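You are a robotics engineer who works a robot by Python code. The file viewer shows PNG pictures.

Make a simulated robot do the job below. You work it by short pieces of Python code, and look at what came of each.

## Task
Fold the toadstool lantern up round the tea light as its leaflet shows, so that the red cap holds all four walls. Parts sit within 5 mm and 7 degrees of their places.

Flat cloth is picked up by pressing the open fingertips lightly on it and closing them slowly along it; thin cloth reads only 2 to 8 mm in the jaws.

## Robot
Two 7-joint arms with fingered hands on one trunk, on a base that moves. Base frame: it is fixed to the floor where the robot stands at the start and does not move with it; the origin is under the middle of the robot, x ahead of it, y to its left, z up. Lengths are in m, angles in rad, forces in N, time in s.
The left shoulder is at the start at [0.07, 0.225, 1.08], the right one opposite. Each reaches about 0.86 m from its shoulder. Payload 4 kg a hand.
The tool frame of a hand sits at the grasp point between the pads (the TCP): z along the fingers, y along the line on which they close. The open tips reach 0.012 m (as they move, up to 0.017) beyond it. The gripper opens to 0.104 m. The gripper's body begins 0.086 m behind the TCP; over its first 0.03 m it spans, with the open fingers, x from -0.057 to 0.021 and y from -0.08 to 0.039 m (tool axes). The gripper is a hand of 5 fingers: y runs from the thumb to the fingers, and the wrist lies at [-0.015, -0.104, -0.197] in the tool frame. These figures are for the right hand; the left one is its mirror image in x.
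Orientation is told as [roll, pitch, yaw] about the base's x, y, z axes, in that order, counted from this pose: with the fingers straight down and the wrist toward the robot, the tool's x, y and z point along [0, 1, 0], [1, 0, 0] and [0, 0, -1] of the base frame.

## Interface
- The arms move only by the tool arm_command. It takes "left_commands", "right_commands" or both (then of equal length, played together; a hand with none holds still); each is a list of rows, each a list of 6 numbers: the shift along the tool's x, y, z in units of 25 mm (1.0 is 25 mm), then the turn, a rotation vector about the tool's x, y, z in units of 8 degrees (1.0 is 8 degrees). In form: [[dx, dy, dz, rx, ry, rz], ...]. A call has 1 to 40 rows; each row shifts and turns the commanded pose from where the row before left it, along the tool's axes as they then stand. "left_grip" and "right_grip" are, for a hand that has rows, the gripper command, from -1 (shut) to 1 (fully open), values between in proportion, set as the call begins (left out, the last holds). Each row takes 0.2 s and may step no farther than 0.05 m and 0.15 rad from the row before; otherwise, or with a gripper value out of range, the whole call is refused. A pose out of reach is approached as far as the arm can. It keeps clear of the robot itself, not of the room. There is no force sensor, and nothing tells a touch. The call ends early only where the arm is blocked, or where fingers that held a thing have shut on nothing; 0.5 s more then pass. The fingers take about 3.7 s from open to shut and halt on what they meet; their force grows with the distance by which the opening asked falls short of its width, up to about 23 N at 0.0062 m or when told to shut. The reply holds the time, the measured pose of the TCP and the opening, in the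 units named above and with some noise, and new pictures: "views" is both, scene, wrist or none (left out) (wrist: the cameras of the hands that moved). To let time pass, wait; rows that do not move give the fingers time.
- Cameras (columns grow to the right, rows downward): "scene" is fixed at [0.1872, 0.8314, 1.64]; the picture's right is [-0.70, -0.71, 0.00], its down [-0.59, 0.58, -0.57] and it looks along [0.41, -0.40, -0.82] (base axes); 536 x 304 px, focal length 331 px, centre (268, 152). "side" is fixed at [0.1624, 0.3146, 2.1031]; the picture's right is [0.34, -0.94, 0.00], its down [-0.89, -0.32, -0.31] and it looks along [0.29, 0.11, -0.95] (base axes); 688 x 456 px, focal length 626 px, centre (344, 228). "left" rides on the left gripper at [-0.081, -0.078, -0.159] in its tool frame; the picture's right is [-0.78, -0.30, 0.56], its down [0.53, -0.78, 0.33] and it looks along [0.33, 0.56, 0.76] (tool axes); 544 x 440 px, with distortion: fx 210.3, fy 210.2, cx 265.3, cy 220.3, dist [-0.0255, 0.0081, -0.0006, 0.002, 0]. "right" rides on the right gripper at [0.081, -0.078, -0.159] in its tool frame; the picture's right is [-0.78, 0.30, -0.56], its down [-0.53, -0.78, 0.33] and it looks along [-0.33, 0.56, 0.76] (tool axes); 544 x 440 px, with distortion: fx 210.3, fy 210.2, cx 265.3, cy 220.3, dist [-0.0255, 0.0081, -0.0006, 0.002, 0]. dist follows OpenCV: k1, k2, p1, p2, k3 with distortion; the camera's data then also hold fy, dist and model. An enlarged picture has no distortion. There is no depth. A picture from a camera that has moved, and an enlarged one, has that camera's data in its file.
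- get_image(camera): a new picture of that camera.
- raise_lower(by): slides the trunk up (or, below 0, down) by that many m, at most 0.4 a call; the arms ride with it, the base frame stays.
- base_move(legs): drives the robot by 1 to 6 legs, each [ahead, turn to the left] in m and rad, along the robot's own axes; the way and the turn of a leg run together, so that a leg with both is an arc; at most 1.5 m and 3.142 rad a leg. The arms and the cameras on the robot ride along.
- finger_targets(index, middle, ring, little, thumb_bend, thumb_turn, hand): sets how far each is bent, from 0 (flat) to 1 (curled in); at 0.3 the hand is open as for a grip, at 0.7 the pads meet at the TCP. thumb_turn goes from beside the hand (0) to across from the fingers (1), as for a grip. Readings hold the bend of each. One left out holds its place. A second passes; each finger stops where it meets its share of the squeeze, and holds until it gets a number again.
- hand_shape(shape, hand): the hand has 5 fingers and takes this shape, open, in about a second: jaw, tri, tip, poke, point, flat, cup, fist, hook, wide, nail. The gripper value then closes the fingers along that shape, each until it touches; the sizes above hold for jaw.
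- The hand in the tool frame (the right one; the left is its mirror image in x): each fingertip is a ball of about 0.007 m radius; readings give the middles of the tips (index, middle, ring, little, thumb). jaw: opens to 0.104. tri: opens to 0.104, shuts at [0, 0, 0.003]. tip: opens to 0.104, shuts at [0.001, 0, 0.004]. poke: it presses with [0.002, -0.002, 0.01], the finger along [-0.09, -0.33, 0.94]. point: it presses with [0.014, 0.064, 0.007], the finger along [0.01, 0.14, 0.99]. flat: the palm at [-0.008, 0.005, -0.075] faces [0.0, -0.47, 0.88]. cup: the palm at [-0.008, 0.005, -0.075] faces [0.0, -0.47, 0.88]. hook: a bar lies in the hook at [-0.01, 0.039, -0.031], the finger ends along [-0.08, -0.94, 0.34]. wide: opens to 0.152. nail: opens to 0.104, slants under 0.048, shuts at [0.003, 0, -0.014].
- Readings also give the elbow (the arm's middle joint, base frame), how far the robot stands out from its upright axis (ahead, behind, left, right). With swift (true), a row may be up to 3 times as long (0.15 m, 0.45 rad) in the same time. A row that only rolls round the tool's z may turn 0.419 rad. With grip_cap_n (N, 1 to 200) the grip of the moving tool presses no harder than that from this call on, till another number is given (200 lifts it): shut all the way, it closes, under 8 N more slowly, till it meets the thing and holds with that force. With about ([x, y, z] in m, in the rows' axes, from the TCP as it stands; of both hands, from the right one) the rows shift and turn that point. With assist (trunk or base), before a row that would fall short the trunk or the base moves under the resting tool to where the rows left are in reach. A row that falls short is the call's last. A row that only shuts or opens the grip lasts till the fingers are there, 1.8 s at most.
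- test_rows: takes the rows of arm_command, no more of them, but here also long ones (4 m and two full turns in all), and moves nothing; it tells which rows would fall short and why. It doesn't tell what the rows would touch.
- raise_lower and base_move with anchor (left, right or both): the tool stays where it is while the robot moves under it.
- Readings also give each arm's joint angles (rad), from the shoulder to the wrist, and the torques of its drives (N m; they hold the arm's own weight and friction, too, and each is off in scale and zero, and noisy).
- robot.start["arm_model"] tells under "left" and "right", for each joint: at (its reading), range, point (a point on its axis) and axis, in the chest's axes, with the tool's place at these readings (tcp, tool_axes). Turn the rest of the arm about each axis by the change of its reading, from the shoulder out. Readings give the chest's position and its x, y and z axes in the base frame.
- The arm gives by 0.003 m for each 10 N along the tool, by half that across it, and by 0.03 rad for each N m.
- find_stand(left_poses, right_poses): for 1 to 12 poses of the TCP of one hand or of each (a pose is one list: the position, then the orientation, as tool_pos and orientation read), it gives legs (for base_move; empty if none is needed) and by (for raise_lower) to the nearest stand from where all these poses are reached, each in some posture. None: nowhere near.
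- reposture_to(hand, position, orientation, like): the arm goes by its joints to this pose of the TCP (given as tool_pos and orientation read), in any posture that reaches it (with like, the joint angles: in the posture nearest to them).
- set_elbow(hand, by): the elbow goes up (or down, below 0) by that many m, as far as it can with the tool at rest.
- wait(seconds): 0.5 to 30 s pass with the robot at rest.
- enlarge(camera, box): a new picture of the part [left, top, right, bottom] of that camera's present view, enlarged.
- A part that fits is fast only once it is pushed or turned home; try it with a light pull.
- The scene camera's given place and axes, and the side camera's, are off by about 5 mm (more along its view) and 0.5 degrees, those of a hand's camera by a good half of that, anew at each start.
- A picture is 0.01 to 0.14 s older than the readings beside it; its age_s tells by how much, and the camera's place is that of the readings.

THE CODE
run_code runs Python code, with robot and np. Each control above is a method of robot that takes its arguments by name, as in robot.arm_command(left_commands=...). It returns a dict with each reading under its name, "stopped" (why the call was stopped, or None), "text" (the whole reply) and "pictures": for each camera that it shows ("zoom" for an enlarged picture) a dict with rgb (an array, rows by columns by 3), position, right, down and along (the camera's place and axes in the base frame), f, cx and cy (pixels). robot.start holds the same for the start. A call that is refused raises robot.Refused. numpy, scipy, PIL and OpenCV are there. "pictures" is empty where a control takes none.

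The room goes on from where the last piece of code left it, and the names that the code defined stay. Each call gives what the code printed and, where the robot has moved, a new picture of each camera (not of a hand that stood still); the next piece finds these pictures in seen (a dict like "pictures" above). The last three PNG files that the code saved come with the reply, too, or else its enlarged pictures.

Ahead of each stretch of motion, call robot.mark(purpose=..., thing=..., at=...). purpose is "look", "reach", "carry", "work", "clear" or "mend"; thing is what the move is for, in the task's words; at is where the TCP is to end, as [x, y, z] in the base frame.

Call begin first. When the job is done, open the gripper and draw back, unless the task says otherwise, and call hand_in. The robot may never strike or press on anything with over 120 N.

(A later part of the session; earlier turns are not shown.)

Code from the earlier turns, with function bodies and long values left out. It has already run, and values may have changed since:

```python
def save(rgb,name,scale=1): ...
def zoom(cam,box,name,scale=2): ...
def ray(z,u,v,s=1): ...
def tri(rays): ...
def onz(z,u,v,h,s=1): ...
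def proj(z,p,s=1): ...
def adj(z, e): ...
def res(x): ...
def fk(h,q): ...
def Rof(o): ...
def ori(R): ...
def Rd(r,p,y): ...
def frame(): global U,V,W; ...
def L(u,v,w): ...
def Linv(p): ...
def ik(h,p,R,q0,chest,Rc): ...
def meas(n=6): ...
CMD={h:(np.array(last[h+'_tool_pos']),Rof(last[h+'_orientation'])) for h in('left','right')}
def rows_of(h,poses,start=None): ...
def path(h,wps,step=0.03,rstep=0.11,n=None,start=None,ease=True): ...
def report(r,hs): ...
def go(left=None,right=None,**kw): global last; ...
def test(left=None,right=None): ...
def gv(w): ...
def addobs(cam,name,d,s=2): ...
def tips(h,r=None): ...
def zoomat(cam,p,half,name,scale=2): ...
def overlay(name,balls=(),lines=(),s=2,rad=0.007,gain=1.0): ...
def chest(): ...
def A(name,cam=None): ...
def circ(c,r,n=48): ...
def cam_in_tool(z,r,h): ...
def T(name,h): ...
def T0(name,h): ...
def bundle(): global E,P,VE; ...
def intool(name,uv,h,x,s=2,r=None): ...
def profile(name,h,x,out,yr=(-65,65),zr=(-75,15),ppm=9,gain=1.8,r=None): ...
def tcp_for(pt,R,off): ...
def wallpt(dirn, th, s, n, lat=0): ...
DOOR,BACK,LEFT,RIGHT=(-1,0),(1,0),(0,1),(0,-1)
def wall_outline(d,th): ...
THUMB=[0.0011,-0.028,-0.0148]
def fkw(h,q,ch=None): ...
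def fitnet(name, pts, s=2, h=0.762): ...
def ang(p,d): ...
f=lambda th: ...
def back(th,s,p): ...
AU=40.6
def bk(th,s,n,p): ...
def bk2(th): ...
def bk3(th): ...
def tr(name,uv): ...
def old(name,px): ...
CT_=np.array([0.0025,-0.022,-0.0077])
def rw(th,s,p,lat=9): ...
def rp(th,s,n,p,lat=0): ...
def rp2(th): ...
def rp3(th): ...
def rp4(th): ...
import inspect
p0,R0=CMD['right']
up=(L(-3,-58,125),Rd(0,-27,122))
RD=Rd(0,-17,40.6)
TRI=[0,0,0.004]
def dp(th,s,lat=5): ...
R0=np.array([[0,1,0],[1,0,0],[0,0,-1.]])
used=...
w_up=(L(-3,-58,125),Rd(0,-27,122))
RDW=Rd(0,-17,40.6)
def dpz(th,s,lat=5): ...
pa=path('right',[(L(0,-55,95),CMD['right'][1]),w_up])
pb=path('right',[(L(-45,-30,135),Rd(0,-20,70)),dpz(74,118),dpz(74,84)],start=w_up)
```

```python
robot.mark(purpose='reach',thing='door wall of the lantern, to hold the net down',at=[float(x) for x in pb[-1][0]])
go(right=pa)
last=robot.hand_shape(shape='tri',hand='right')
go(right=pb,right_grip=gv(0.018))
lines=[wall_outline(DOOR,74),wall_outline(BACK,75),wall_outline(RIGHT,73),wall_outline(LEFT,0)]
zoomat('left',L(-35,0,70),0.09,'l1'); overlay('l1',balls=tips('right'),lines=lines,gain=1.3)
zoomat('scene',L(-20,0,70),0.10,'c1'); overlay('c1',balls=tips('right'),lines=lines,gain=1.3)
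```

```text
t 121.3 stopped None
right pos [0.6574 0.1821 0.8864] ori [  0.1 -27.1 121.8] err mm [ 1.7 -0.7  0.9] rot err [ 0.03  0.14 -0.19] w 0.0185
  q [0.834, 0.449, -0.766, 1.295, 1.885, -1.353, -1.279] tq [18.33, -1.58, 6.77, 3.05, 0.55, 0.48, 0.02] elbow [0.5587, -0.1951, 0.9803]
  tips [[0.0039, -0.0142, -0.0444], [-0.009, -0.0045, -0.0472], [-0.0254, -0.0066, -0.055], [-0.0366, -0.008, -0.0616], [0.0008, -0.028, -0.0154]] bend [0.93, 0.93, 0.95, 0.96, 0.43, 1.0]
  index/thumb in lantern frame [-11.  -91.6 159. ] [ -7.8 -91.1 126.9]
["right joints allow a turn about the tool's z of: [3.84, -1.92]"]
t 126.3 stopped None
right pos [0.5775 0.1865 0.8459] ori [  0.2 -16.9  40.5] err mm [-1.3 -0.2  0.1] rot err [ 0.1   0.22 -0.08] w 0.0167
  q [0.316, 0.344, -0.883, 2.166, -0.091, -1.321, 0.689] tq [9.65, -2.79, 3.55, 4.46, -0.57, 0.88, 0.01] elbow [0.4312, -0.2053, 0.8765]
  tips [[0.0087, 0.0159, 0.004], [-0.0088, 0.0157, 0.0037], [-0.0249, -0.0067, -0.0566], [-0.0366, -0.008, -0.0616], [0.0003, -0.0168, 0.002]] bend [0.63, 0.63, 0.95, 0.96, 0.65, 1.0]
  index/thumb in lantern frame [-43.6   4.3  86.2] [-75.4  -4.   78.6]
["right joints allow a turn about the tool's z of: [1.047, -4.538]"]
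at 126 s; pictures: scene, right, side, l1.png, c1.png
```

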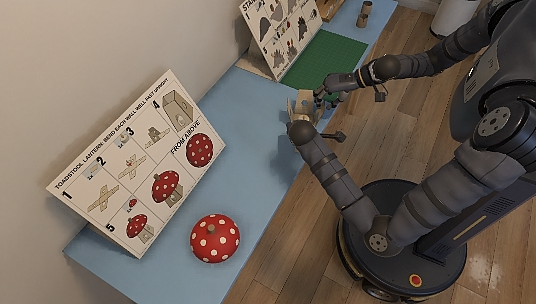

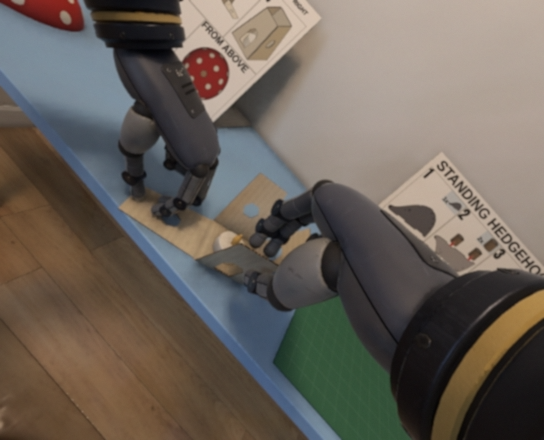

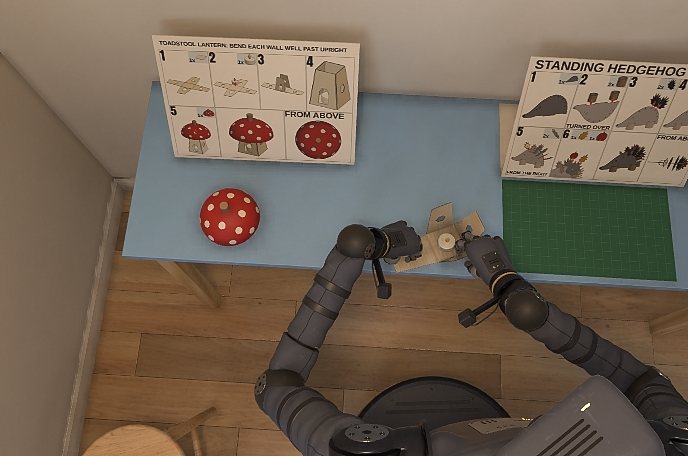

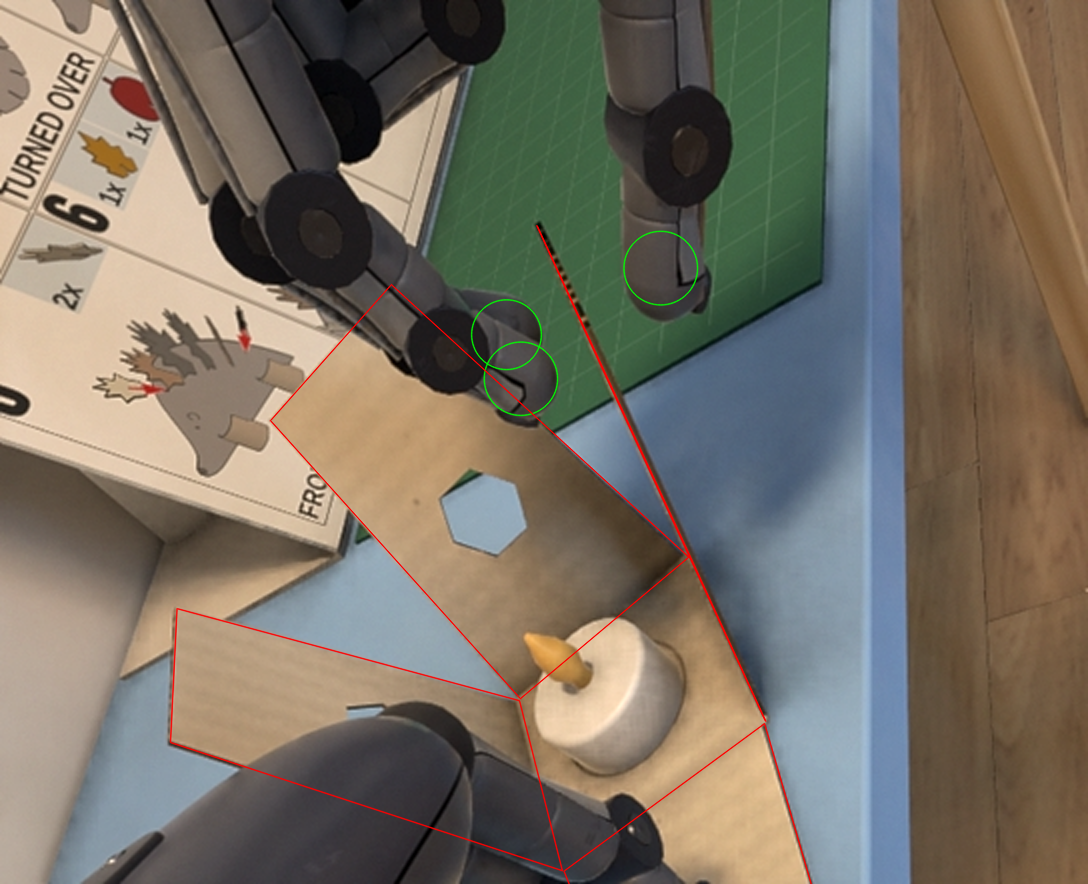

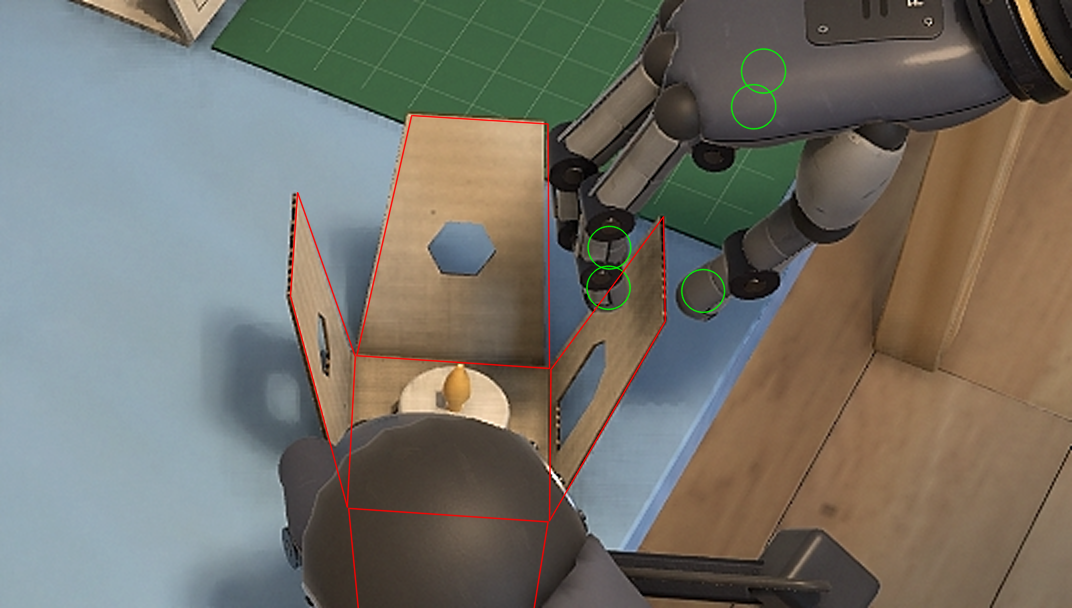

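```python
robot.mark(purpose='work',thing='door wall of the lantern, pinch and hold down',at=[float(x) for x in dpz(77,81)[0]])
go(right=path('right',[dpz(77,84)],n=6),right_grip=-1,grip_cap_n=15)
tq_free=np.array(last['right_joint torques'])
zoomat('left',L(-35,0,70),0.09,'l1'); overlay('l1',balls=tips('right'),lines=[wall_outline(DOOR,77)]+lines[1:],gain=1.3)
```

```text
t 128.2 stopped None
right pos [0.5811 0.1894 0.8479] ori [  0.2 -17.   40.5] err mm [-0.9 -0.1  1. ] rot err [ 0.14  0.17 -0.02] w 0.0001
  q [0.325, 0.34, -0.878, 2.155, -0.08, -1.318, 0.684] tq [10.1, -2.49, 3.72, 3.85, -0.65, 0.75, 0.04] elbow [0.4309, -0.2035, 0.8764]
  tips [[0.0075, 0.0058, 0.0035], [-0.0096, 0.0064, 0.0032], [-0.0253, -0.0067, -0.0633], [-0.0361, -0.007, -0.0683], [-0.0003, -0.0052, 0.0026]] bend [0.7, 0.7, 1.0, 1.0, 0.7, 1.0]
  index/thumb in lantern frame [-48.8   3.   85.8] [-59.5  -4.8  83.4]
["right joints allow a turn about the tool's z of: [1.047, -4.538]"]
at 128 s; pictures: scene, right, side, l1.png
```

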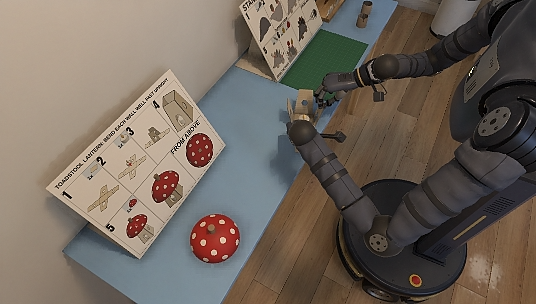

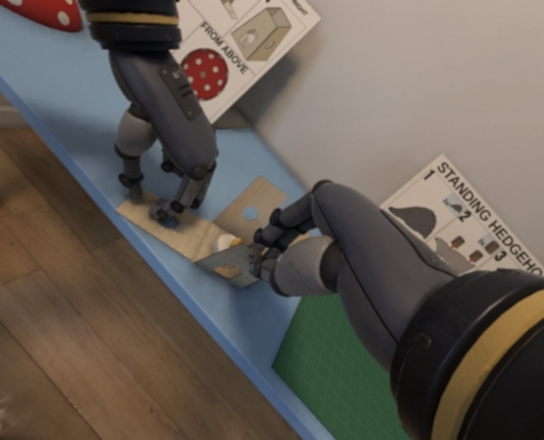

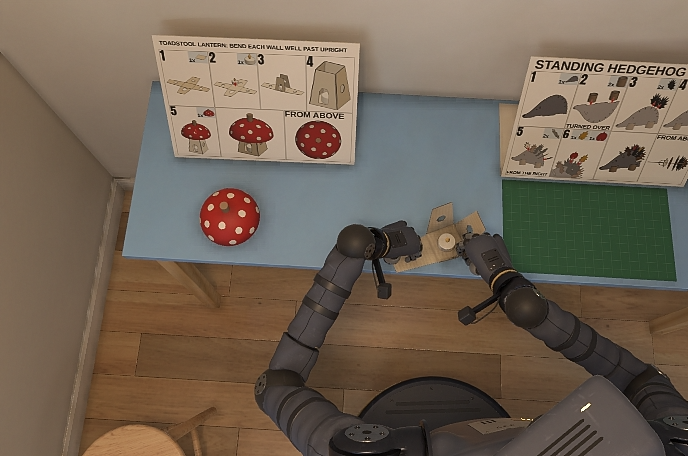

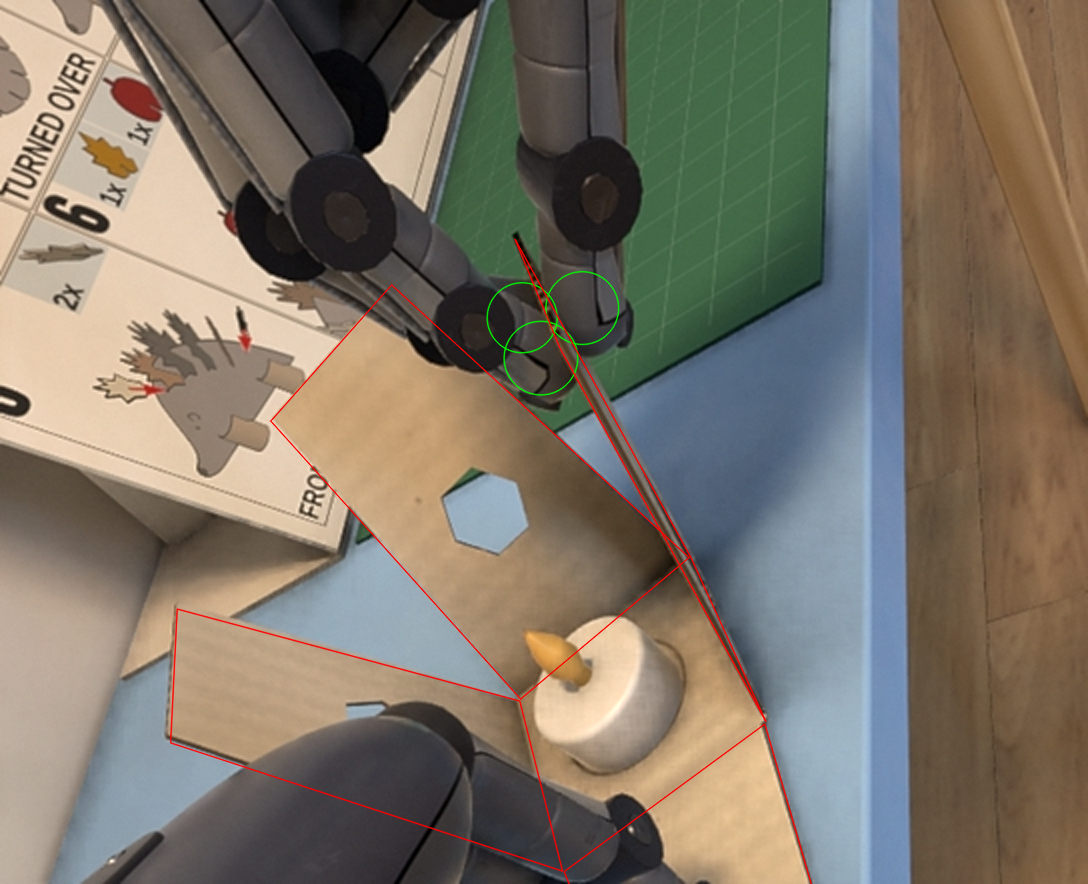

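```python
YL=AU-90
CT_L=np.array(CT_)*[-1,1,1]; THUMB_L=np.array(THUMB)*[-1,1,1]
def lw(th,s,p,lat=-6): return tcp_for(wallpt(LEFT,th,s,0,lat),Rd(0,p,YL),CT_L)
def lp(th,s,n,p,lat=-6): return tcp_for(wallpt(LEFT,th,s,n,lat),Rd(0,p,YL),THUMB_L)
def lflat(v,w,p=8,u=6): return tcp_for(L(u,v,w),Rd(0,p,YL),CT_L)
seq=[lflat(138,30),lflat(136,-2),lflat(127.5,-2),lw(30,92,10),lw(60,91,15),lp(25,109,12,-10),lp(25,92,8.7,-15),lp(60,88,8.7,-22),lp(90,86,8.7,-30),lp(110,84,8.7,-36),lp(120,84,8.7,-40),lp(130,83,8.7,-42)]
t_=test(left=seq)
q=np.array(last['left_joint angles'])
for p_,R_ in seq:
    q,e,el=ik('left',p_,R_,q,*chest()); print(Linv(p_).round(0),q.round(2),el.round(3))
```

```text
12 rows: every row is in reach
left fingertips at the last pose, as now bent (base frame): [[0.655, 0.186, 0.846], [0.668, 0.196, 0.846], [0.645, 0.249, 0.875], [0.649, 0.26, 0.88], [0.647, 0.207, 0.828]]
[  8. 117.  19.] [ 0.48  0.5  -0.59  1.74  0.97 -1.43 -0.59] [0.217 0.455 0.919]
[  8. 115. -13.] [ 0.47  0.5  -0.64  1.67  0.96 -1.34 -0.62] [0.212 0.453 0.916]
[  9. 107. -13.] [ 0.49  0.49 -0.68  1.66  0.97 -1.32 -0.6 ] [0.219 0.454 0.919]
[ 8. 94. 35.] [ 0.6   0.49 -0.71  1.72  0.98 -1.44 -0.49] [0.245 0.46  0.935]
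[ 8. 61. 66.] [ 0.74  0.39 -0.8   1.66  0.95 -1.56 -0.38] [0.294 0.446 0.953]
[  7. 108.  26.] [ 0.37  0.6  -0.53  1.75  1.24 -1.13 -0.76] [0.172 0.47  0.919]
[ 7. 91. 25.] [ 0.36  0.58 -0.53  1.72  1.31 -1.05 -0.82] [0.172 0.464 0.915]
[ 7. 55. 69.] [ 0.4   0.55 -0.53  1.75  1.36 -1.01 -0.79] [0.189 0.461 0.915]
[ 7. 12. 88.] [ 0.42  0.47 -0.54  1.71  1.42 -0.92 -0.85] [0.205 0.443 0.907]
[  7. -17.  87.] [ 0.41  0.4  -0.55  1.64  1.5  -0.85 -0.98] [0.214 0.424 0.897]
[  7. -31.  85.] [ 0.4   0.37 -0.54  1.59  1.58 -0.82 -1.09] [0.216 0.412 0.892]
[  7. -43.  78.] [ 0.39  0.33 -0.55  1.54  1.63 -0.8  -1.17] [0.221 0.403 0.888]
at 128 s; pictures: scene, side
```

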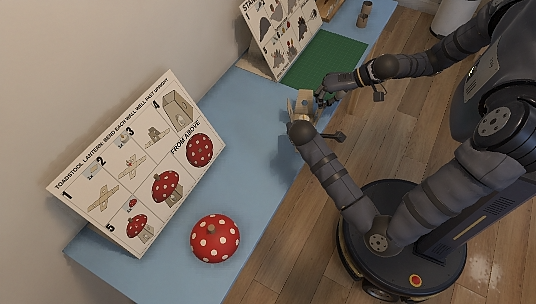

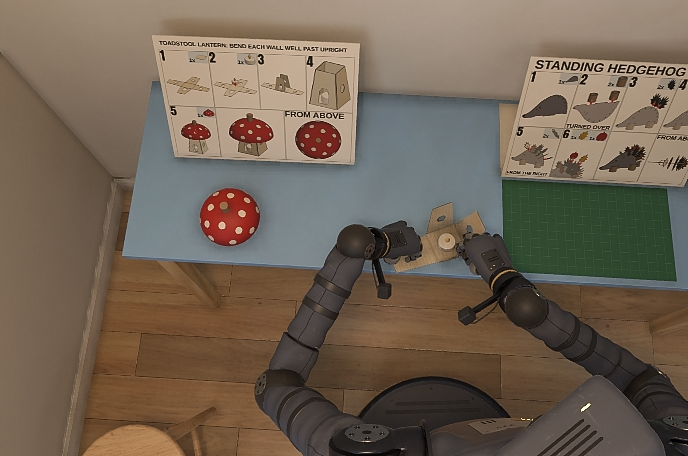

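```python
go(right=path('right',[dpz(77,80.5)],n=2))
print('dtq',np.array(last['right_joint torques'])-tq_free)
robot.mark(purpose='reach',thing='tip of the left wall',at=[float(x) for x in lflat(136,-2)[0]])
pl0,Rl0=CMD['left']
go(left=path('left',[(pl0+[0,0,0.012],Rl0),lflat(138,42)],n=4))
last=robot.hand_shape(shape='nail',hand='left')
go(left=path('left',[lflat(137,24)],n=10),left_grip=gv(0.040),grip_cap_n=200)
```

```text
t 128.9 stopped None
right pos [0.581  0.1901 0.8461] ori [  0.2 -17.1  40.5] err mm [-1.6  0.1  2.6] rot err [ 0.21  0.01 -0.04] w 0.0001
  q [0.325, 0.337, -0.88, 2.15, -0.084, -1.312, 0.686] tq [8.19, -1.82, 3.23, 2.64, -0.53, 0.41, 0.02] elbow [0.4347, -0.2031, 0.8772]
  tips [[0.0075, 0.0058, 0.0035], [-0.0096, 0.0064, 0.0032], [-0.0253, -0.0044, -0.0643], [-0.037, -0.0065, -0.0701], [-0.0003, -0.0052, 0.0026]] bend [0.7, 0.7, 1.0, 1.0, 0.7, 1.0]
  index/thumb in lantern frame [-48.4   3.6  84. ] [-59.2  -4.2  81.6]
["right joints allow a turn about the tool's z of: [1.047, -4.538]"]
dtq [-1.91  0.67 -0.49 -1.21  0.12 -0.34 -0.02]
t 130.2 stopped None
left pos [0.5495 0.3232 0.7938] ori [  0.2   7.6 -49.4] err mm [-0.8 -0.2  2. ] rot err [-0.18 -0.38 -0.01] w 0.0127
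  q [0.482, 0.489, -0.559, 1.766, 0.97, -1.47, -0.583] tq [12.94, 2.54, 3.34, 6.48, 0.2, 0.39, -0.02] elbow [0.219, 0.4557, 0.918]
  tips [[-0.008, 0.0141, 0.0034], [0.0091, 0.0138, 0.0036], [0.0255, -0.0072, -0.0554], [0.0368, -0.0077, -0.0627], [0.0, -0.0146, 0.0038]] bend [0.65, 0.65, 0.95, 0.96, 0.66, 1.0]
  index/thumb in lantern frame [ -0.2 104.2  28. ] [  7.8 132.7  31.5]
["left joints allow a turn about the tool's z of: [2.793, -2.269]"]
t 133.4 stopped None
left pos [0.5511 0.3223 0.7741] ori [  0.2   7.5 -49.6] err mm [ 0.1 -0.3  0.3] rot err [-0.23 -0.49 -0.19] w 0.0401
  q [0.459, 0.48, -0.571, 1.731, 0.955, -1.428, -0.609] tq [12.19, 2.7, 3.43, 6.69, 0.23, 0.46, -0.01] elbow [0.2145, 0.4481, 0.9142]
  tips [[-0.0015, 0.0267, -0.0138], [0.0089, -0.0042, -0.0459], [0.0255, -0.0072, -0.0554], [0.0368, -0.0077, -0.0627], [-0.0016, -0.0291, -0.0148]] bend [0.65, 0.93, 0.95, 0.96, 0.43, 1.0]
  index/thumb in lantern frame [ 6.7 87.7 23.8] [  6.8 142.9  32.1]
["left joints allow a turn about the tool's z of: [2.793, -2.094]"]
at 133 s; pictures: scene, left, side
```

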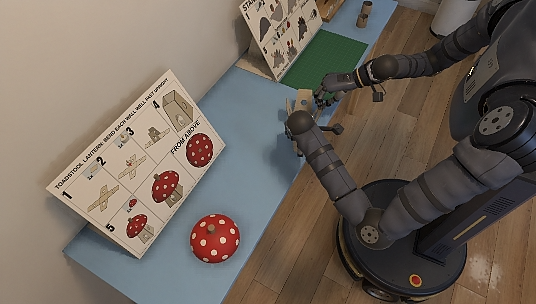

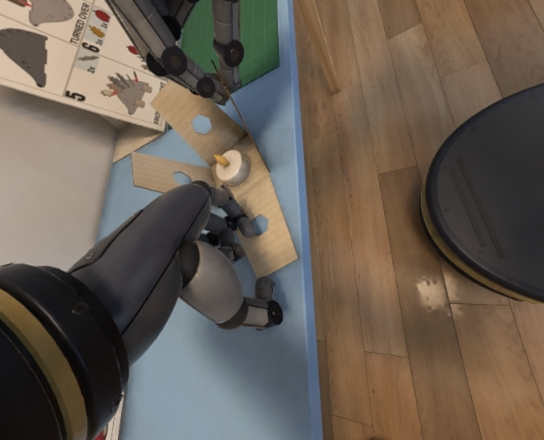

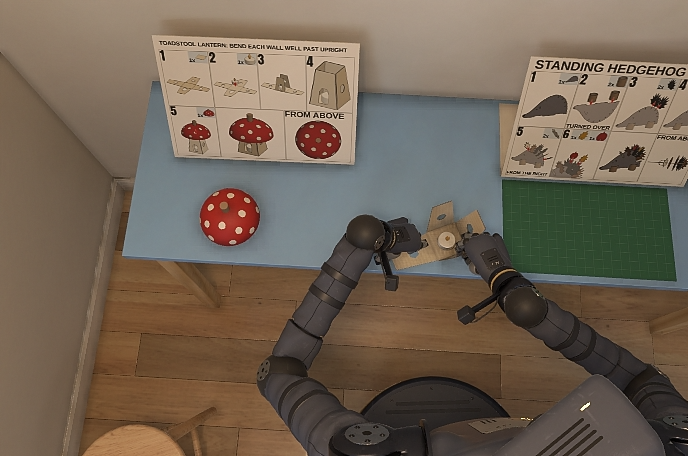

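```python
last=robot.finger_targets(index=0.93,hand='left')
go(left=path('left',[lflat(136,10),lflat(134.5,-2)],n=6),right=path('right',[dpz(77,79)],n=2))
lines=[wall_outline(DOOR,77),wall_outline(BACK,75),wall_outline(RIGHT,73),wall_outline(LEFT,0)]
zoomat('left',L(0,125,5),0.035,'l1'); overlay('l1',balls=tips('left')[4:],lines=lines,gain=1.3)
zoomat('right',L(0,125,10),0.035,'r1'); overlay('r1',balls=tips('left')[4:],lines=lines,gain=1.3)
zoomat('left',L(-10,0,40),0.09,'l2'); overlay('l2',balls=tips('right'),lines=lines,gain=1.3)
```

```text
t 136.4 stopped None
left pos [0.5517 0.32   0.749 ] ori [  0.2   7.4 -49.5] err mm [-0.9 -0.7  1.2] rot err [-0.31 -0.49 -0.13] w 0.0181
  q [0.436, 0.468, -0.588, 1.681, 0.934, -1.372, -0.644] tq [12.35, 1.92, 2.82, 5.87, -0.15, 0.31, 0.11] elbow [0.2128, 0.4426, 0.9075]
  tips [[-0.0052, -0.0135, -0.0452], [0.0089, -0.0042, -0.0459], [0.0255, -0.0072, -0.0554], [0.0368, -0.0077, -0.0627], [-0.0016, -0.0291, -0.0148]] bend [0.93, 0.93, 0.95, 0.96, 0.43, 1.0]
  index/thumb in lantern frame [  2.  121.4  35.1] [  5.7 140.8   6.9]
right pos [0.5831 0.1907 0.8443] ori [  0.2 -17.1  40.5] err mm [0.2 0.5 2.2] rot err [ 0.17  0.05 -0.1 ] w 0.0001
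  q [0.323, 0.339, -0.88, 2.149, -0.087, -1.309, 0.686] tq [8.45, -2.44, 2.65, 2.79, -0.35, 0.49, 0.0] elbow [0.4317, -0.2048, 0.878]
  tips [[0.0088, 0.0059, 0.0032], [-0.009, 0.0062, 0.003], [-0.0255, -0.0041, -0.0659], [-0.037, -0.0065, -0.0701], [-0.0003, -0.0052, 0.0026]] bend [0.7, 0.7, 1.0, 1.0, 0.7, 1.0]
  index/thumb in lantern frame [-46.4   4.   82.5] [-57.2  -5.1  79.8]
["left joints allow a turn about the tool's z of: [2.793, -1.92]", "right joints allow a turn about the tool's z of: [1.047, -4.538]"]
at 136 s; pictures: scene, left, side, l1.png, r1.png, l2.png
```

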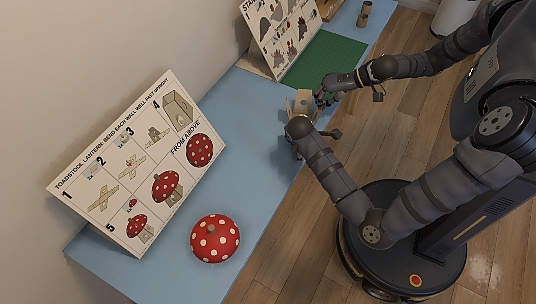

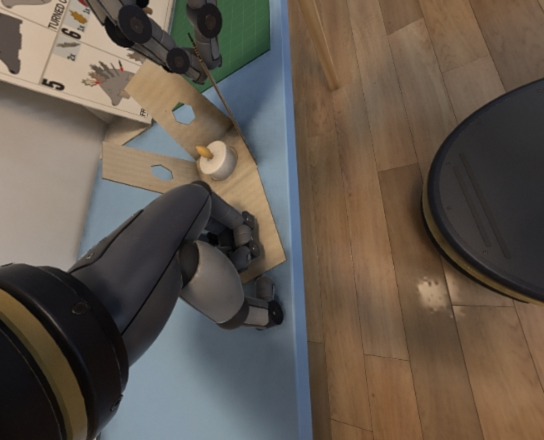

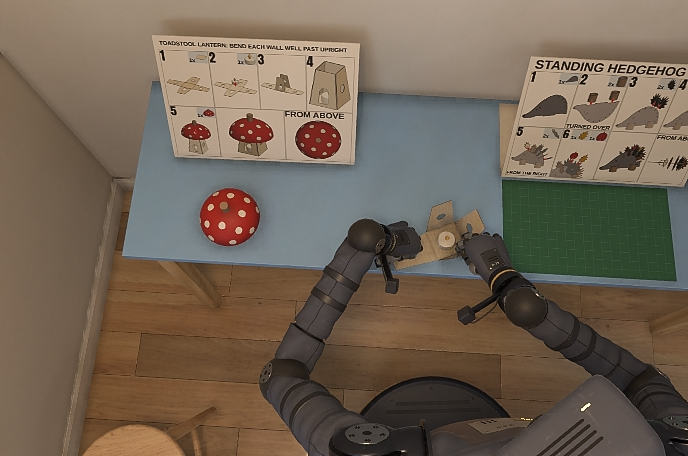

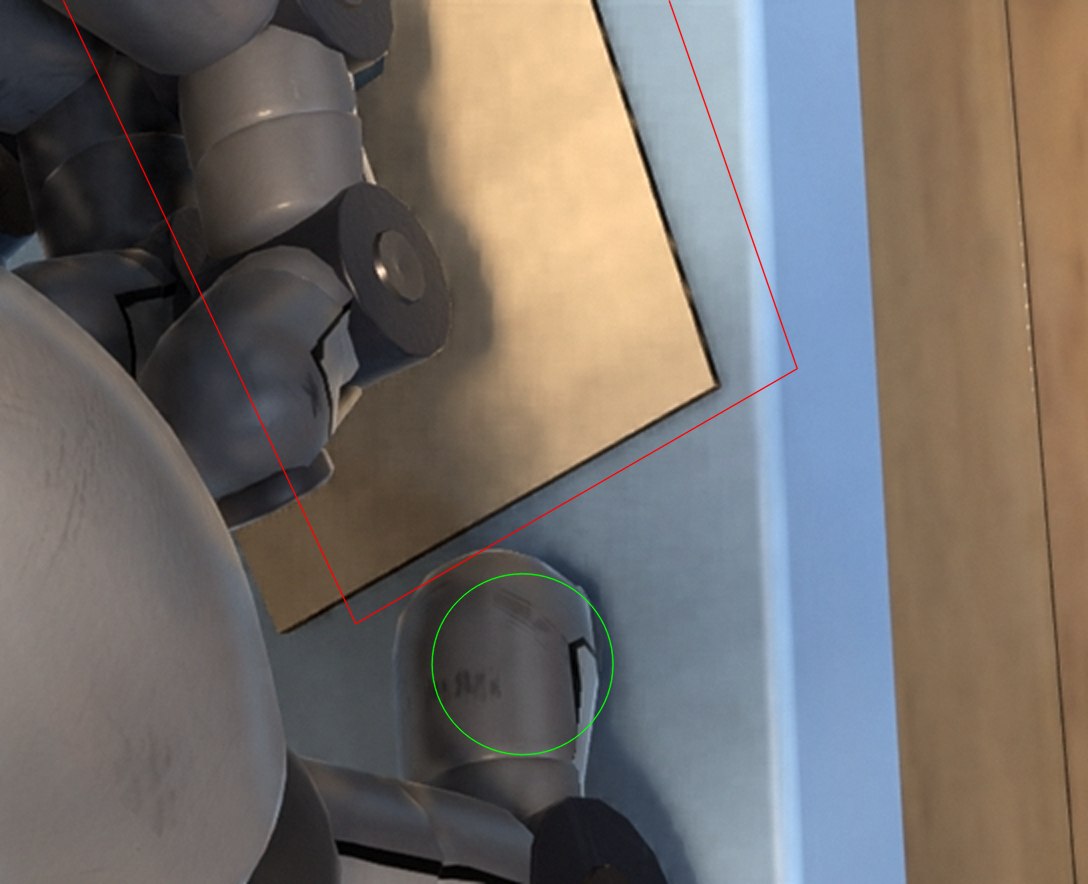

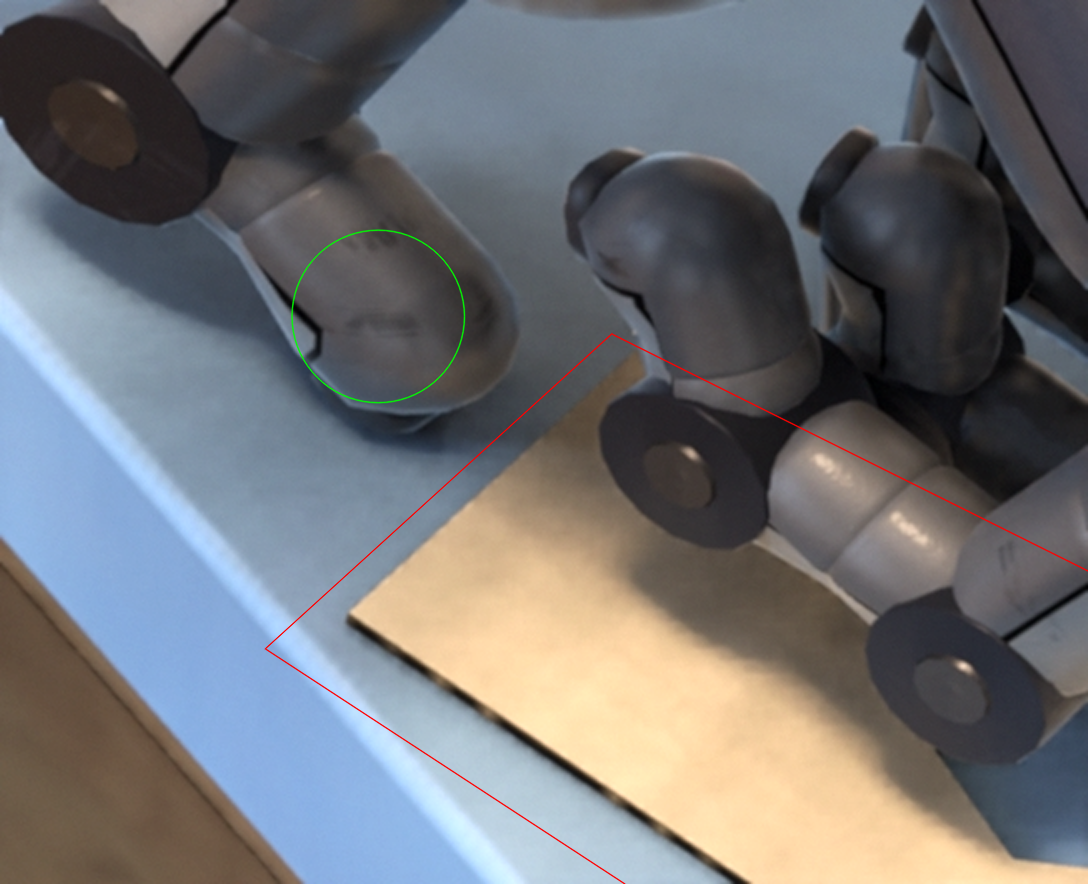

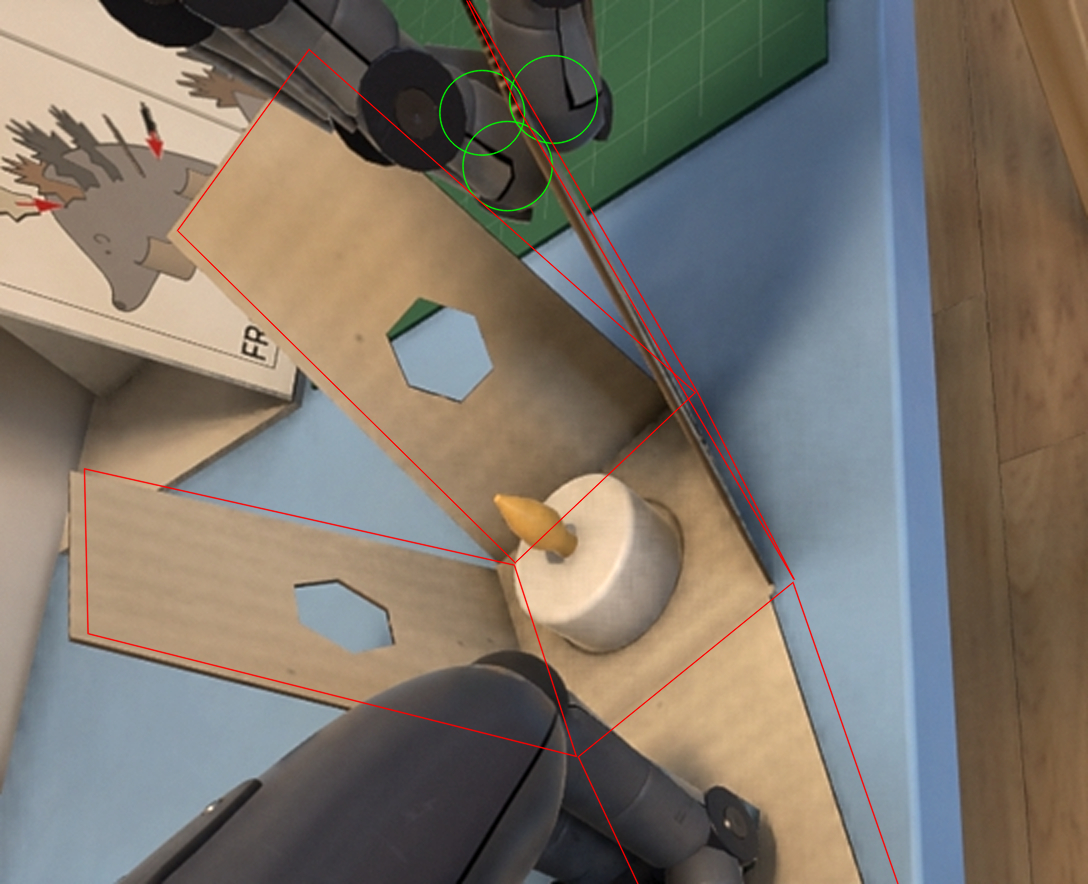

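```python
zoomat('side',L(0,25,30),0.10,'s1')
for nm,px in (('l1',[(718,384),(280,632)]),('r1',[(347,615),(636,355)]),('l2',[(773,594),(498,566)])):
    print(nm,[Linv(onz(A(nm),*x,0.762,2)).round(1) for x in px])
```

```text
l1 [array([-16.6, 128. ,   1.5]), array([ 29.8, 127.4,   1.5])]
r1 [array([-17.1, 127.4,   1.5]), array([ 21.4, 127. ,   1.5])]
l2 [array([-29. ,  34.3,   1.5]), array([ 39.2, -37.2,   1.5])]
at 136 s; pictures: s1.png
```

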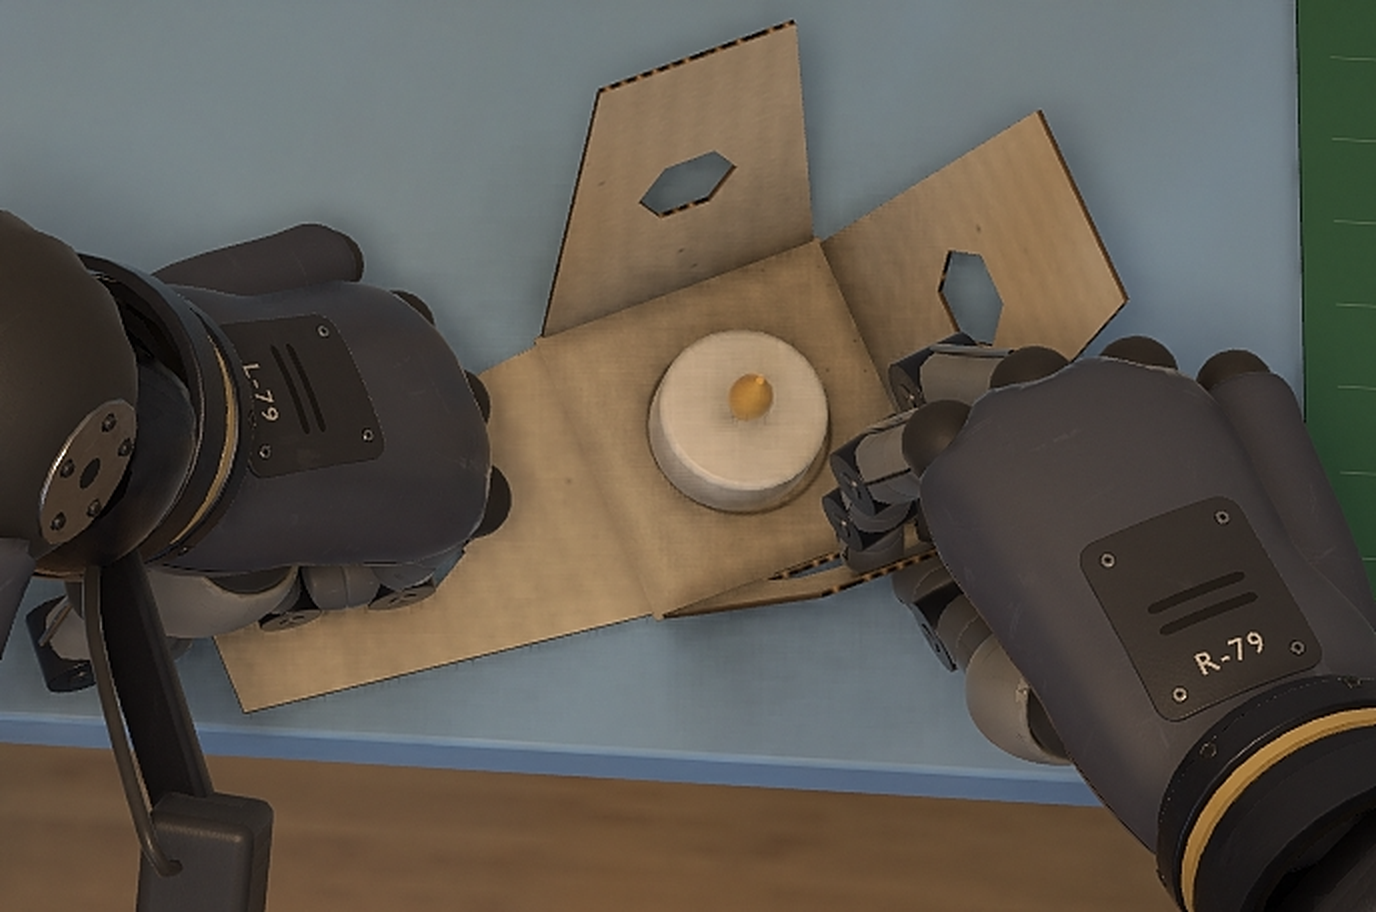

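```python
c_,a_=fitnet('s1',{(-22.8,129.8):(247,711),(-34.5,34.5):(657,617),(34.5,34.5):(537,340),(34.5,-34.5):(820,239)})
pinch=CMD['right'][0]+CMD['right'][1]@[0,0,0.004]
print('shift',Linv(np.r_[c_,0.7605]))
CEN=np.r_[c_,0.7605]; AU=float(a_); frame()
print('pinch cmd',ang(pinch,DOOR))
nail=CMD['left'][0]+CMD['left'][1]@CT_L; print('nail cmd',Linv(nail))
```

```text
centre [0.625  0.2307] angle 40.13917826535177 res [[0.3, -0.4], [-0.6, 0.2], [-0.1, 0.6], [0.4, -0.4]]
shift [ 4.9059 -1.6422  0.    ]
pinch cmd (73.6, 80.2, array([-57.1,  -3.8,  77.7]))
nail cmd [ -0.0009 136.1466  -2.    ]
at 136 s; pictures: none, as the robot has not moved
```

```python
def dpz(th,s,pt,lat=3.8): return tcp_for(wallpt(DOOR,th,s,0,lat),Rd(0,pt,40.6),[0,0,0.004])
robot.mark(purpose='work',thing='door wall of the lantern, hold down',at=[float(x) for x in dpz(80.5,79.7,-10)[0]])
go(right=path('right',[dpz(77,80.2,-13.5),dpz(80.5,79.7,-10)],n=4),right_grip=-1,grip_cap_n=200)
lines=[wall_outline(DOOR,80.5),wall_outline(BACK,75),wall_outline(RIGHT,73),wall_outline(LEFT,0)]
zoomat('right',L(0,125,10),0.035,'r1'); overlay('r1',balls=tips('left')[4:],lines=lines,gain=1.3)
zoomat('left',L(-10,0,50),0.1,'l2'); overlay('l2',balls=tips('right'),lines=lines,gain=1.3)
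zoomat('side',L(0,25,30),0.10,'s1'); overlay('s1',lines=lines,gain=1.3)
```

```text
t 137.5 stopped None
right pos [0.5919 0.1967 0.8463] ori [  0.  -10.   40.5] err mm [1.4 0.  2.5] rot err [ 0.02 -0.02 -0.15] w 0.0001
  q [0.412, 0.281, -0.85, 2.08, 0.047, -1.435, 0.634] tq [9.29, -2.88, 1.77, 1.71, -0.3, 0.23, -0.02] elbow [0.4548, -0.1778, 0.8852]
  tips [[0.0088, 0.0059, 0.0032], [-0.0071, 0.0058, 0.0029], [-0.0255, -0.0041, -0.0659], [-0.037, -0.0065, -0.0701], [-0.0008, -0.0051, 0.0036]] bend [0.7, 0.71, 1.0, 1.0, 0.7, 1.0]
  index/thumb in lantern frame [-40.9   4.1  83.7] [-51.6  -5.5  81.4]
["right joints allow a turn about the tool's z of: [0.873, -4.189]"]
at 138 s; pictures: scene, right, side, r1.png, l2.png, s1.png
```

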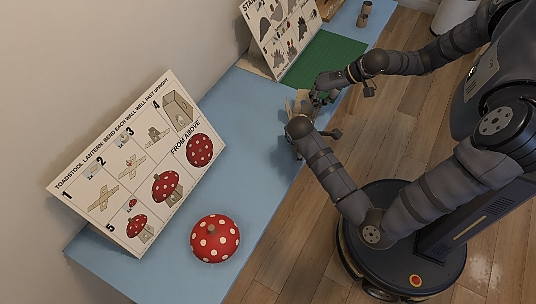

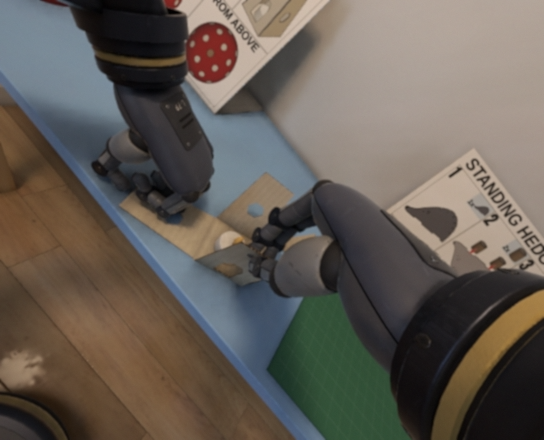

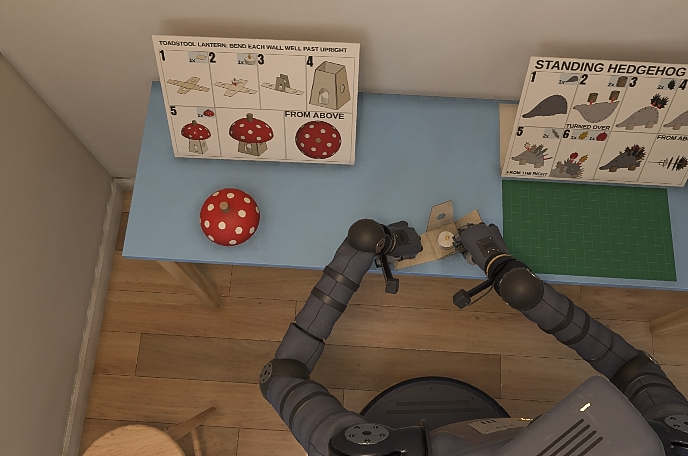

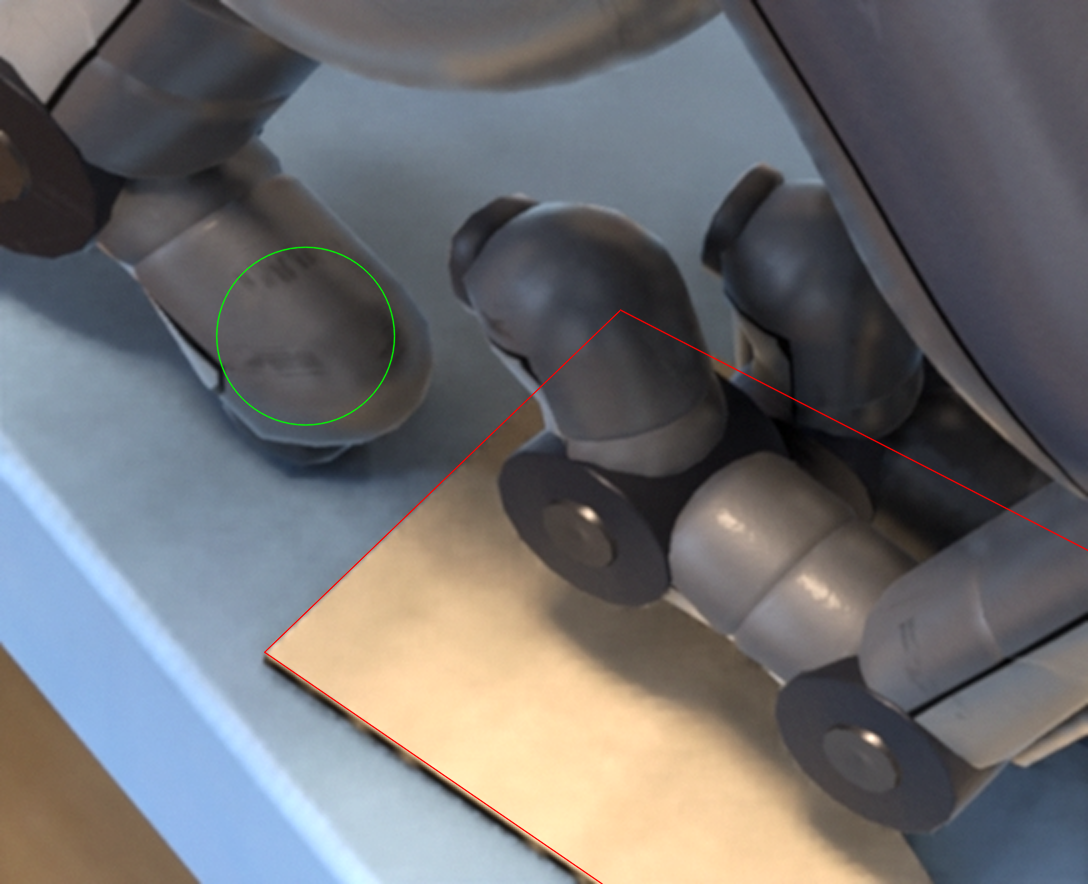

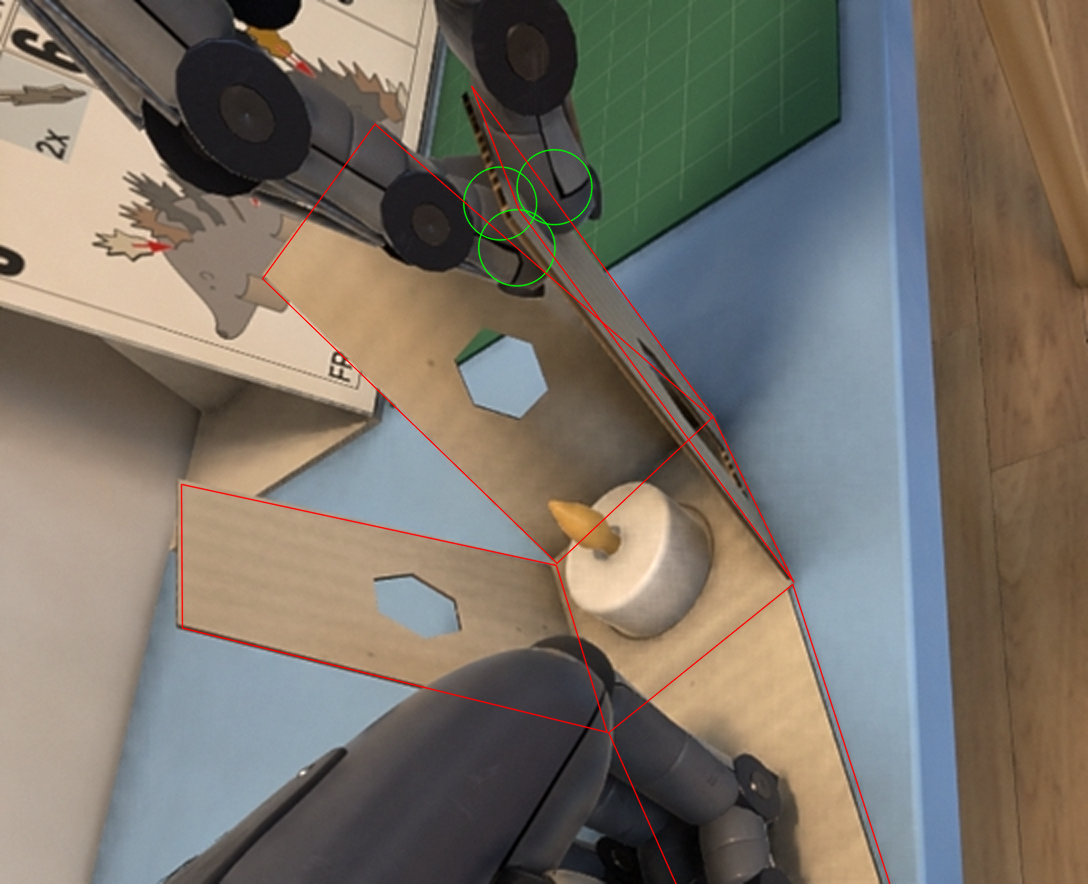

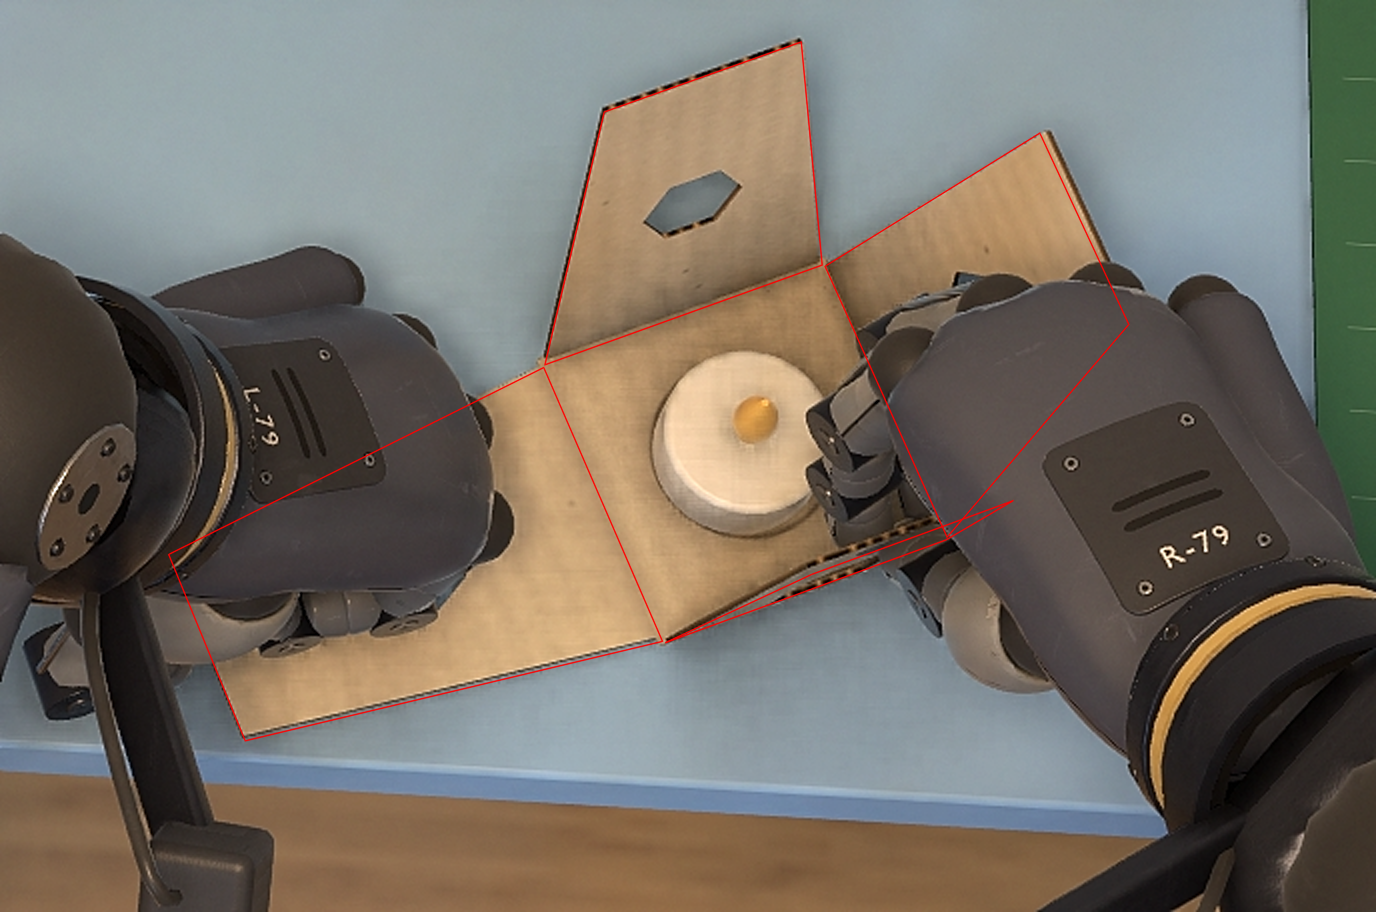

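```python
robot.mark(purpose='work',thing='left wall of the lantern, fold up',at=[float(x) for x in lw(60,90.5,15,0)[0]])
pp=[lflat(133,-2,8,0),lflat(130,-2,8,0),lflat(128,-2,8,0),lflat(126.8,-1.8,8,0),lw(1,92.2,8,0),lw(4,92.1,8.3,0),lw(8,92,8.7,0),lw(13,91.8,9.2,0),lw(18,91.6,9.7,0)]
go(left=pp)
lines=[wall_outline(DOOR,81.5),wall_outline(BACK,75),wall_outline(RIGHT,73),wall_outline(LEFT,18)]
zoomat('right',L(0,90,25),0.07,'r1'); overlay('r1',balls=tips('left')[4:],lines=lines,gain=1.3)
zoomat('left',L(-10,70,30),0.1,'l2'); overlay('l2',balls=tips('left')[4:],lines=lines,gain=1.3)
```

```text
t 139.7 stopped None
left pos [0.5605 0.3102 0.7794] ori [  0.2   9.4 -49.4] err mm [-1.3  0.3  1.1] rot err [-0.12 -0.33 -0.07] w 0.0186
  q [0.506, 0.44, -0.611, 1.712, 0.916, -1.461, -0.567] tq [13.35, 0.91, 2.7, 6.39, 0.31, 0.39, 0.08] elbow [0.2293, 0.4404, 0.9151]
  tips [[-0.0052, -0.0135, -0.0452], [0.0089, -0.0042, -0.0459], [0.0255, -0.0072, -0.0554], [0.0368, -0.0077, -0.0627], [-0.001, -0.0292, -0.0153]] bend [0.93, 0.93, 0.95, 0.96, 0.42, 1.0]
  index/thumb in lantern frame [ -3.5 108.2  65.7] [  0.7 128.6  38.8]
["left joints allow a turn about the tool's z of: [2.618, -1.92]"]
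at 140 s; pictures: scene, left, side, r1.png, l2.png
```

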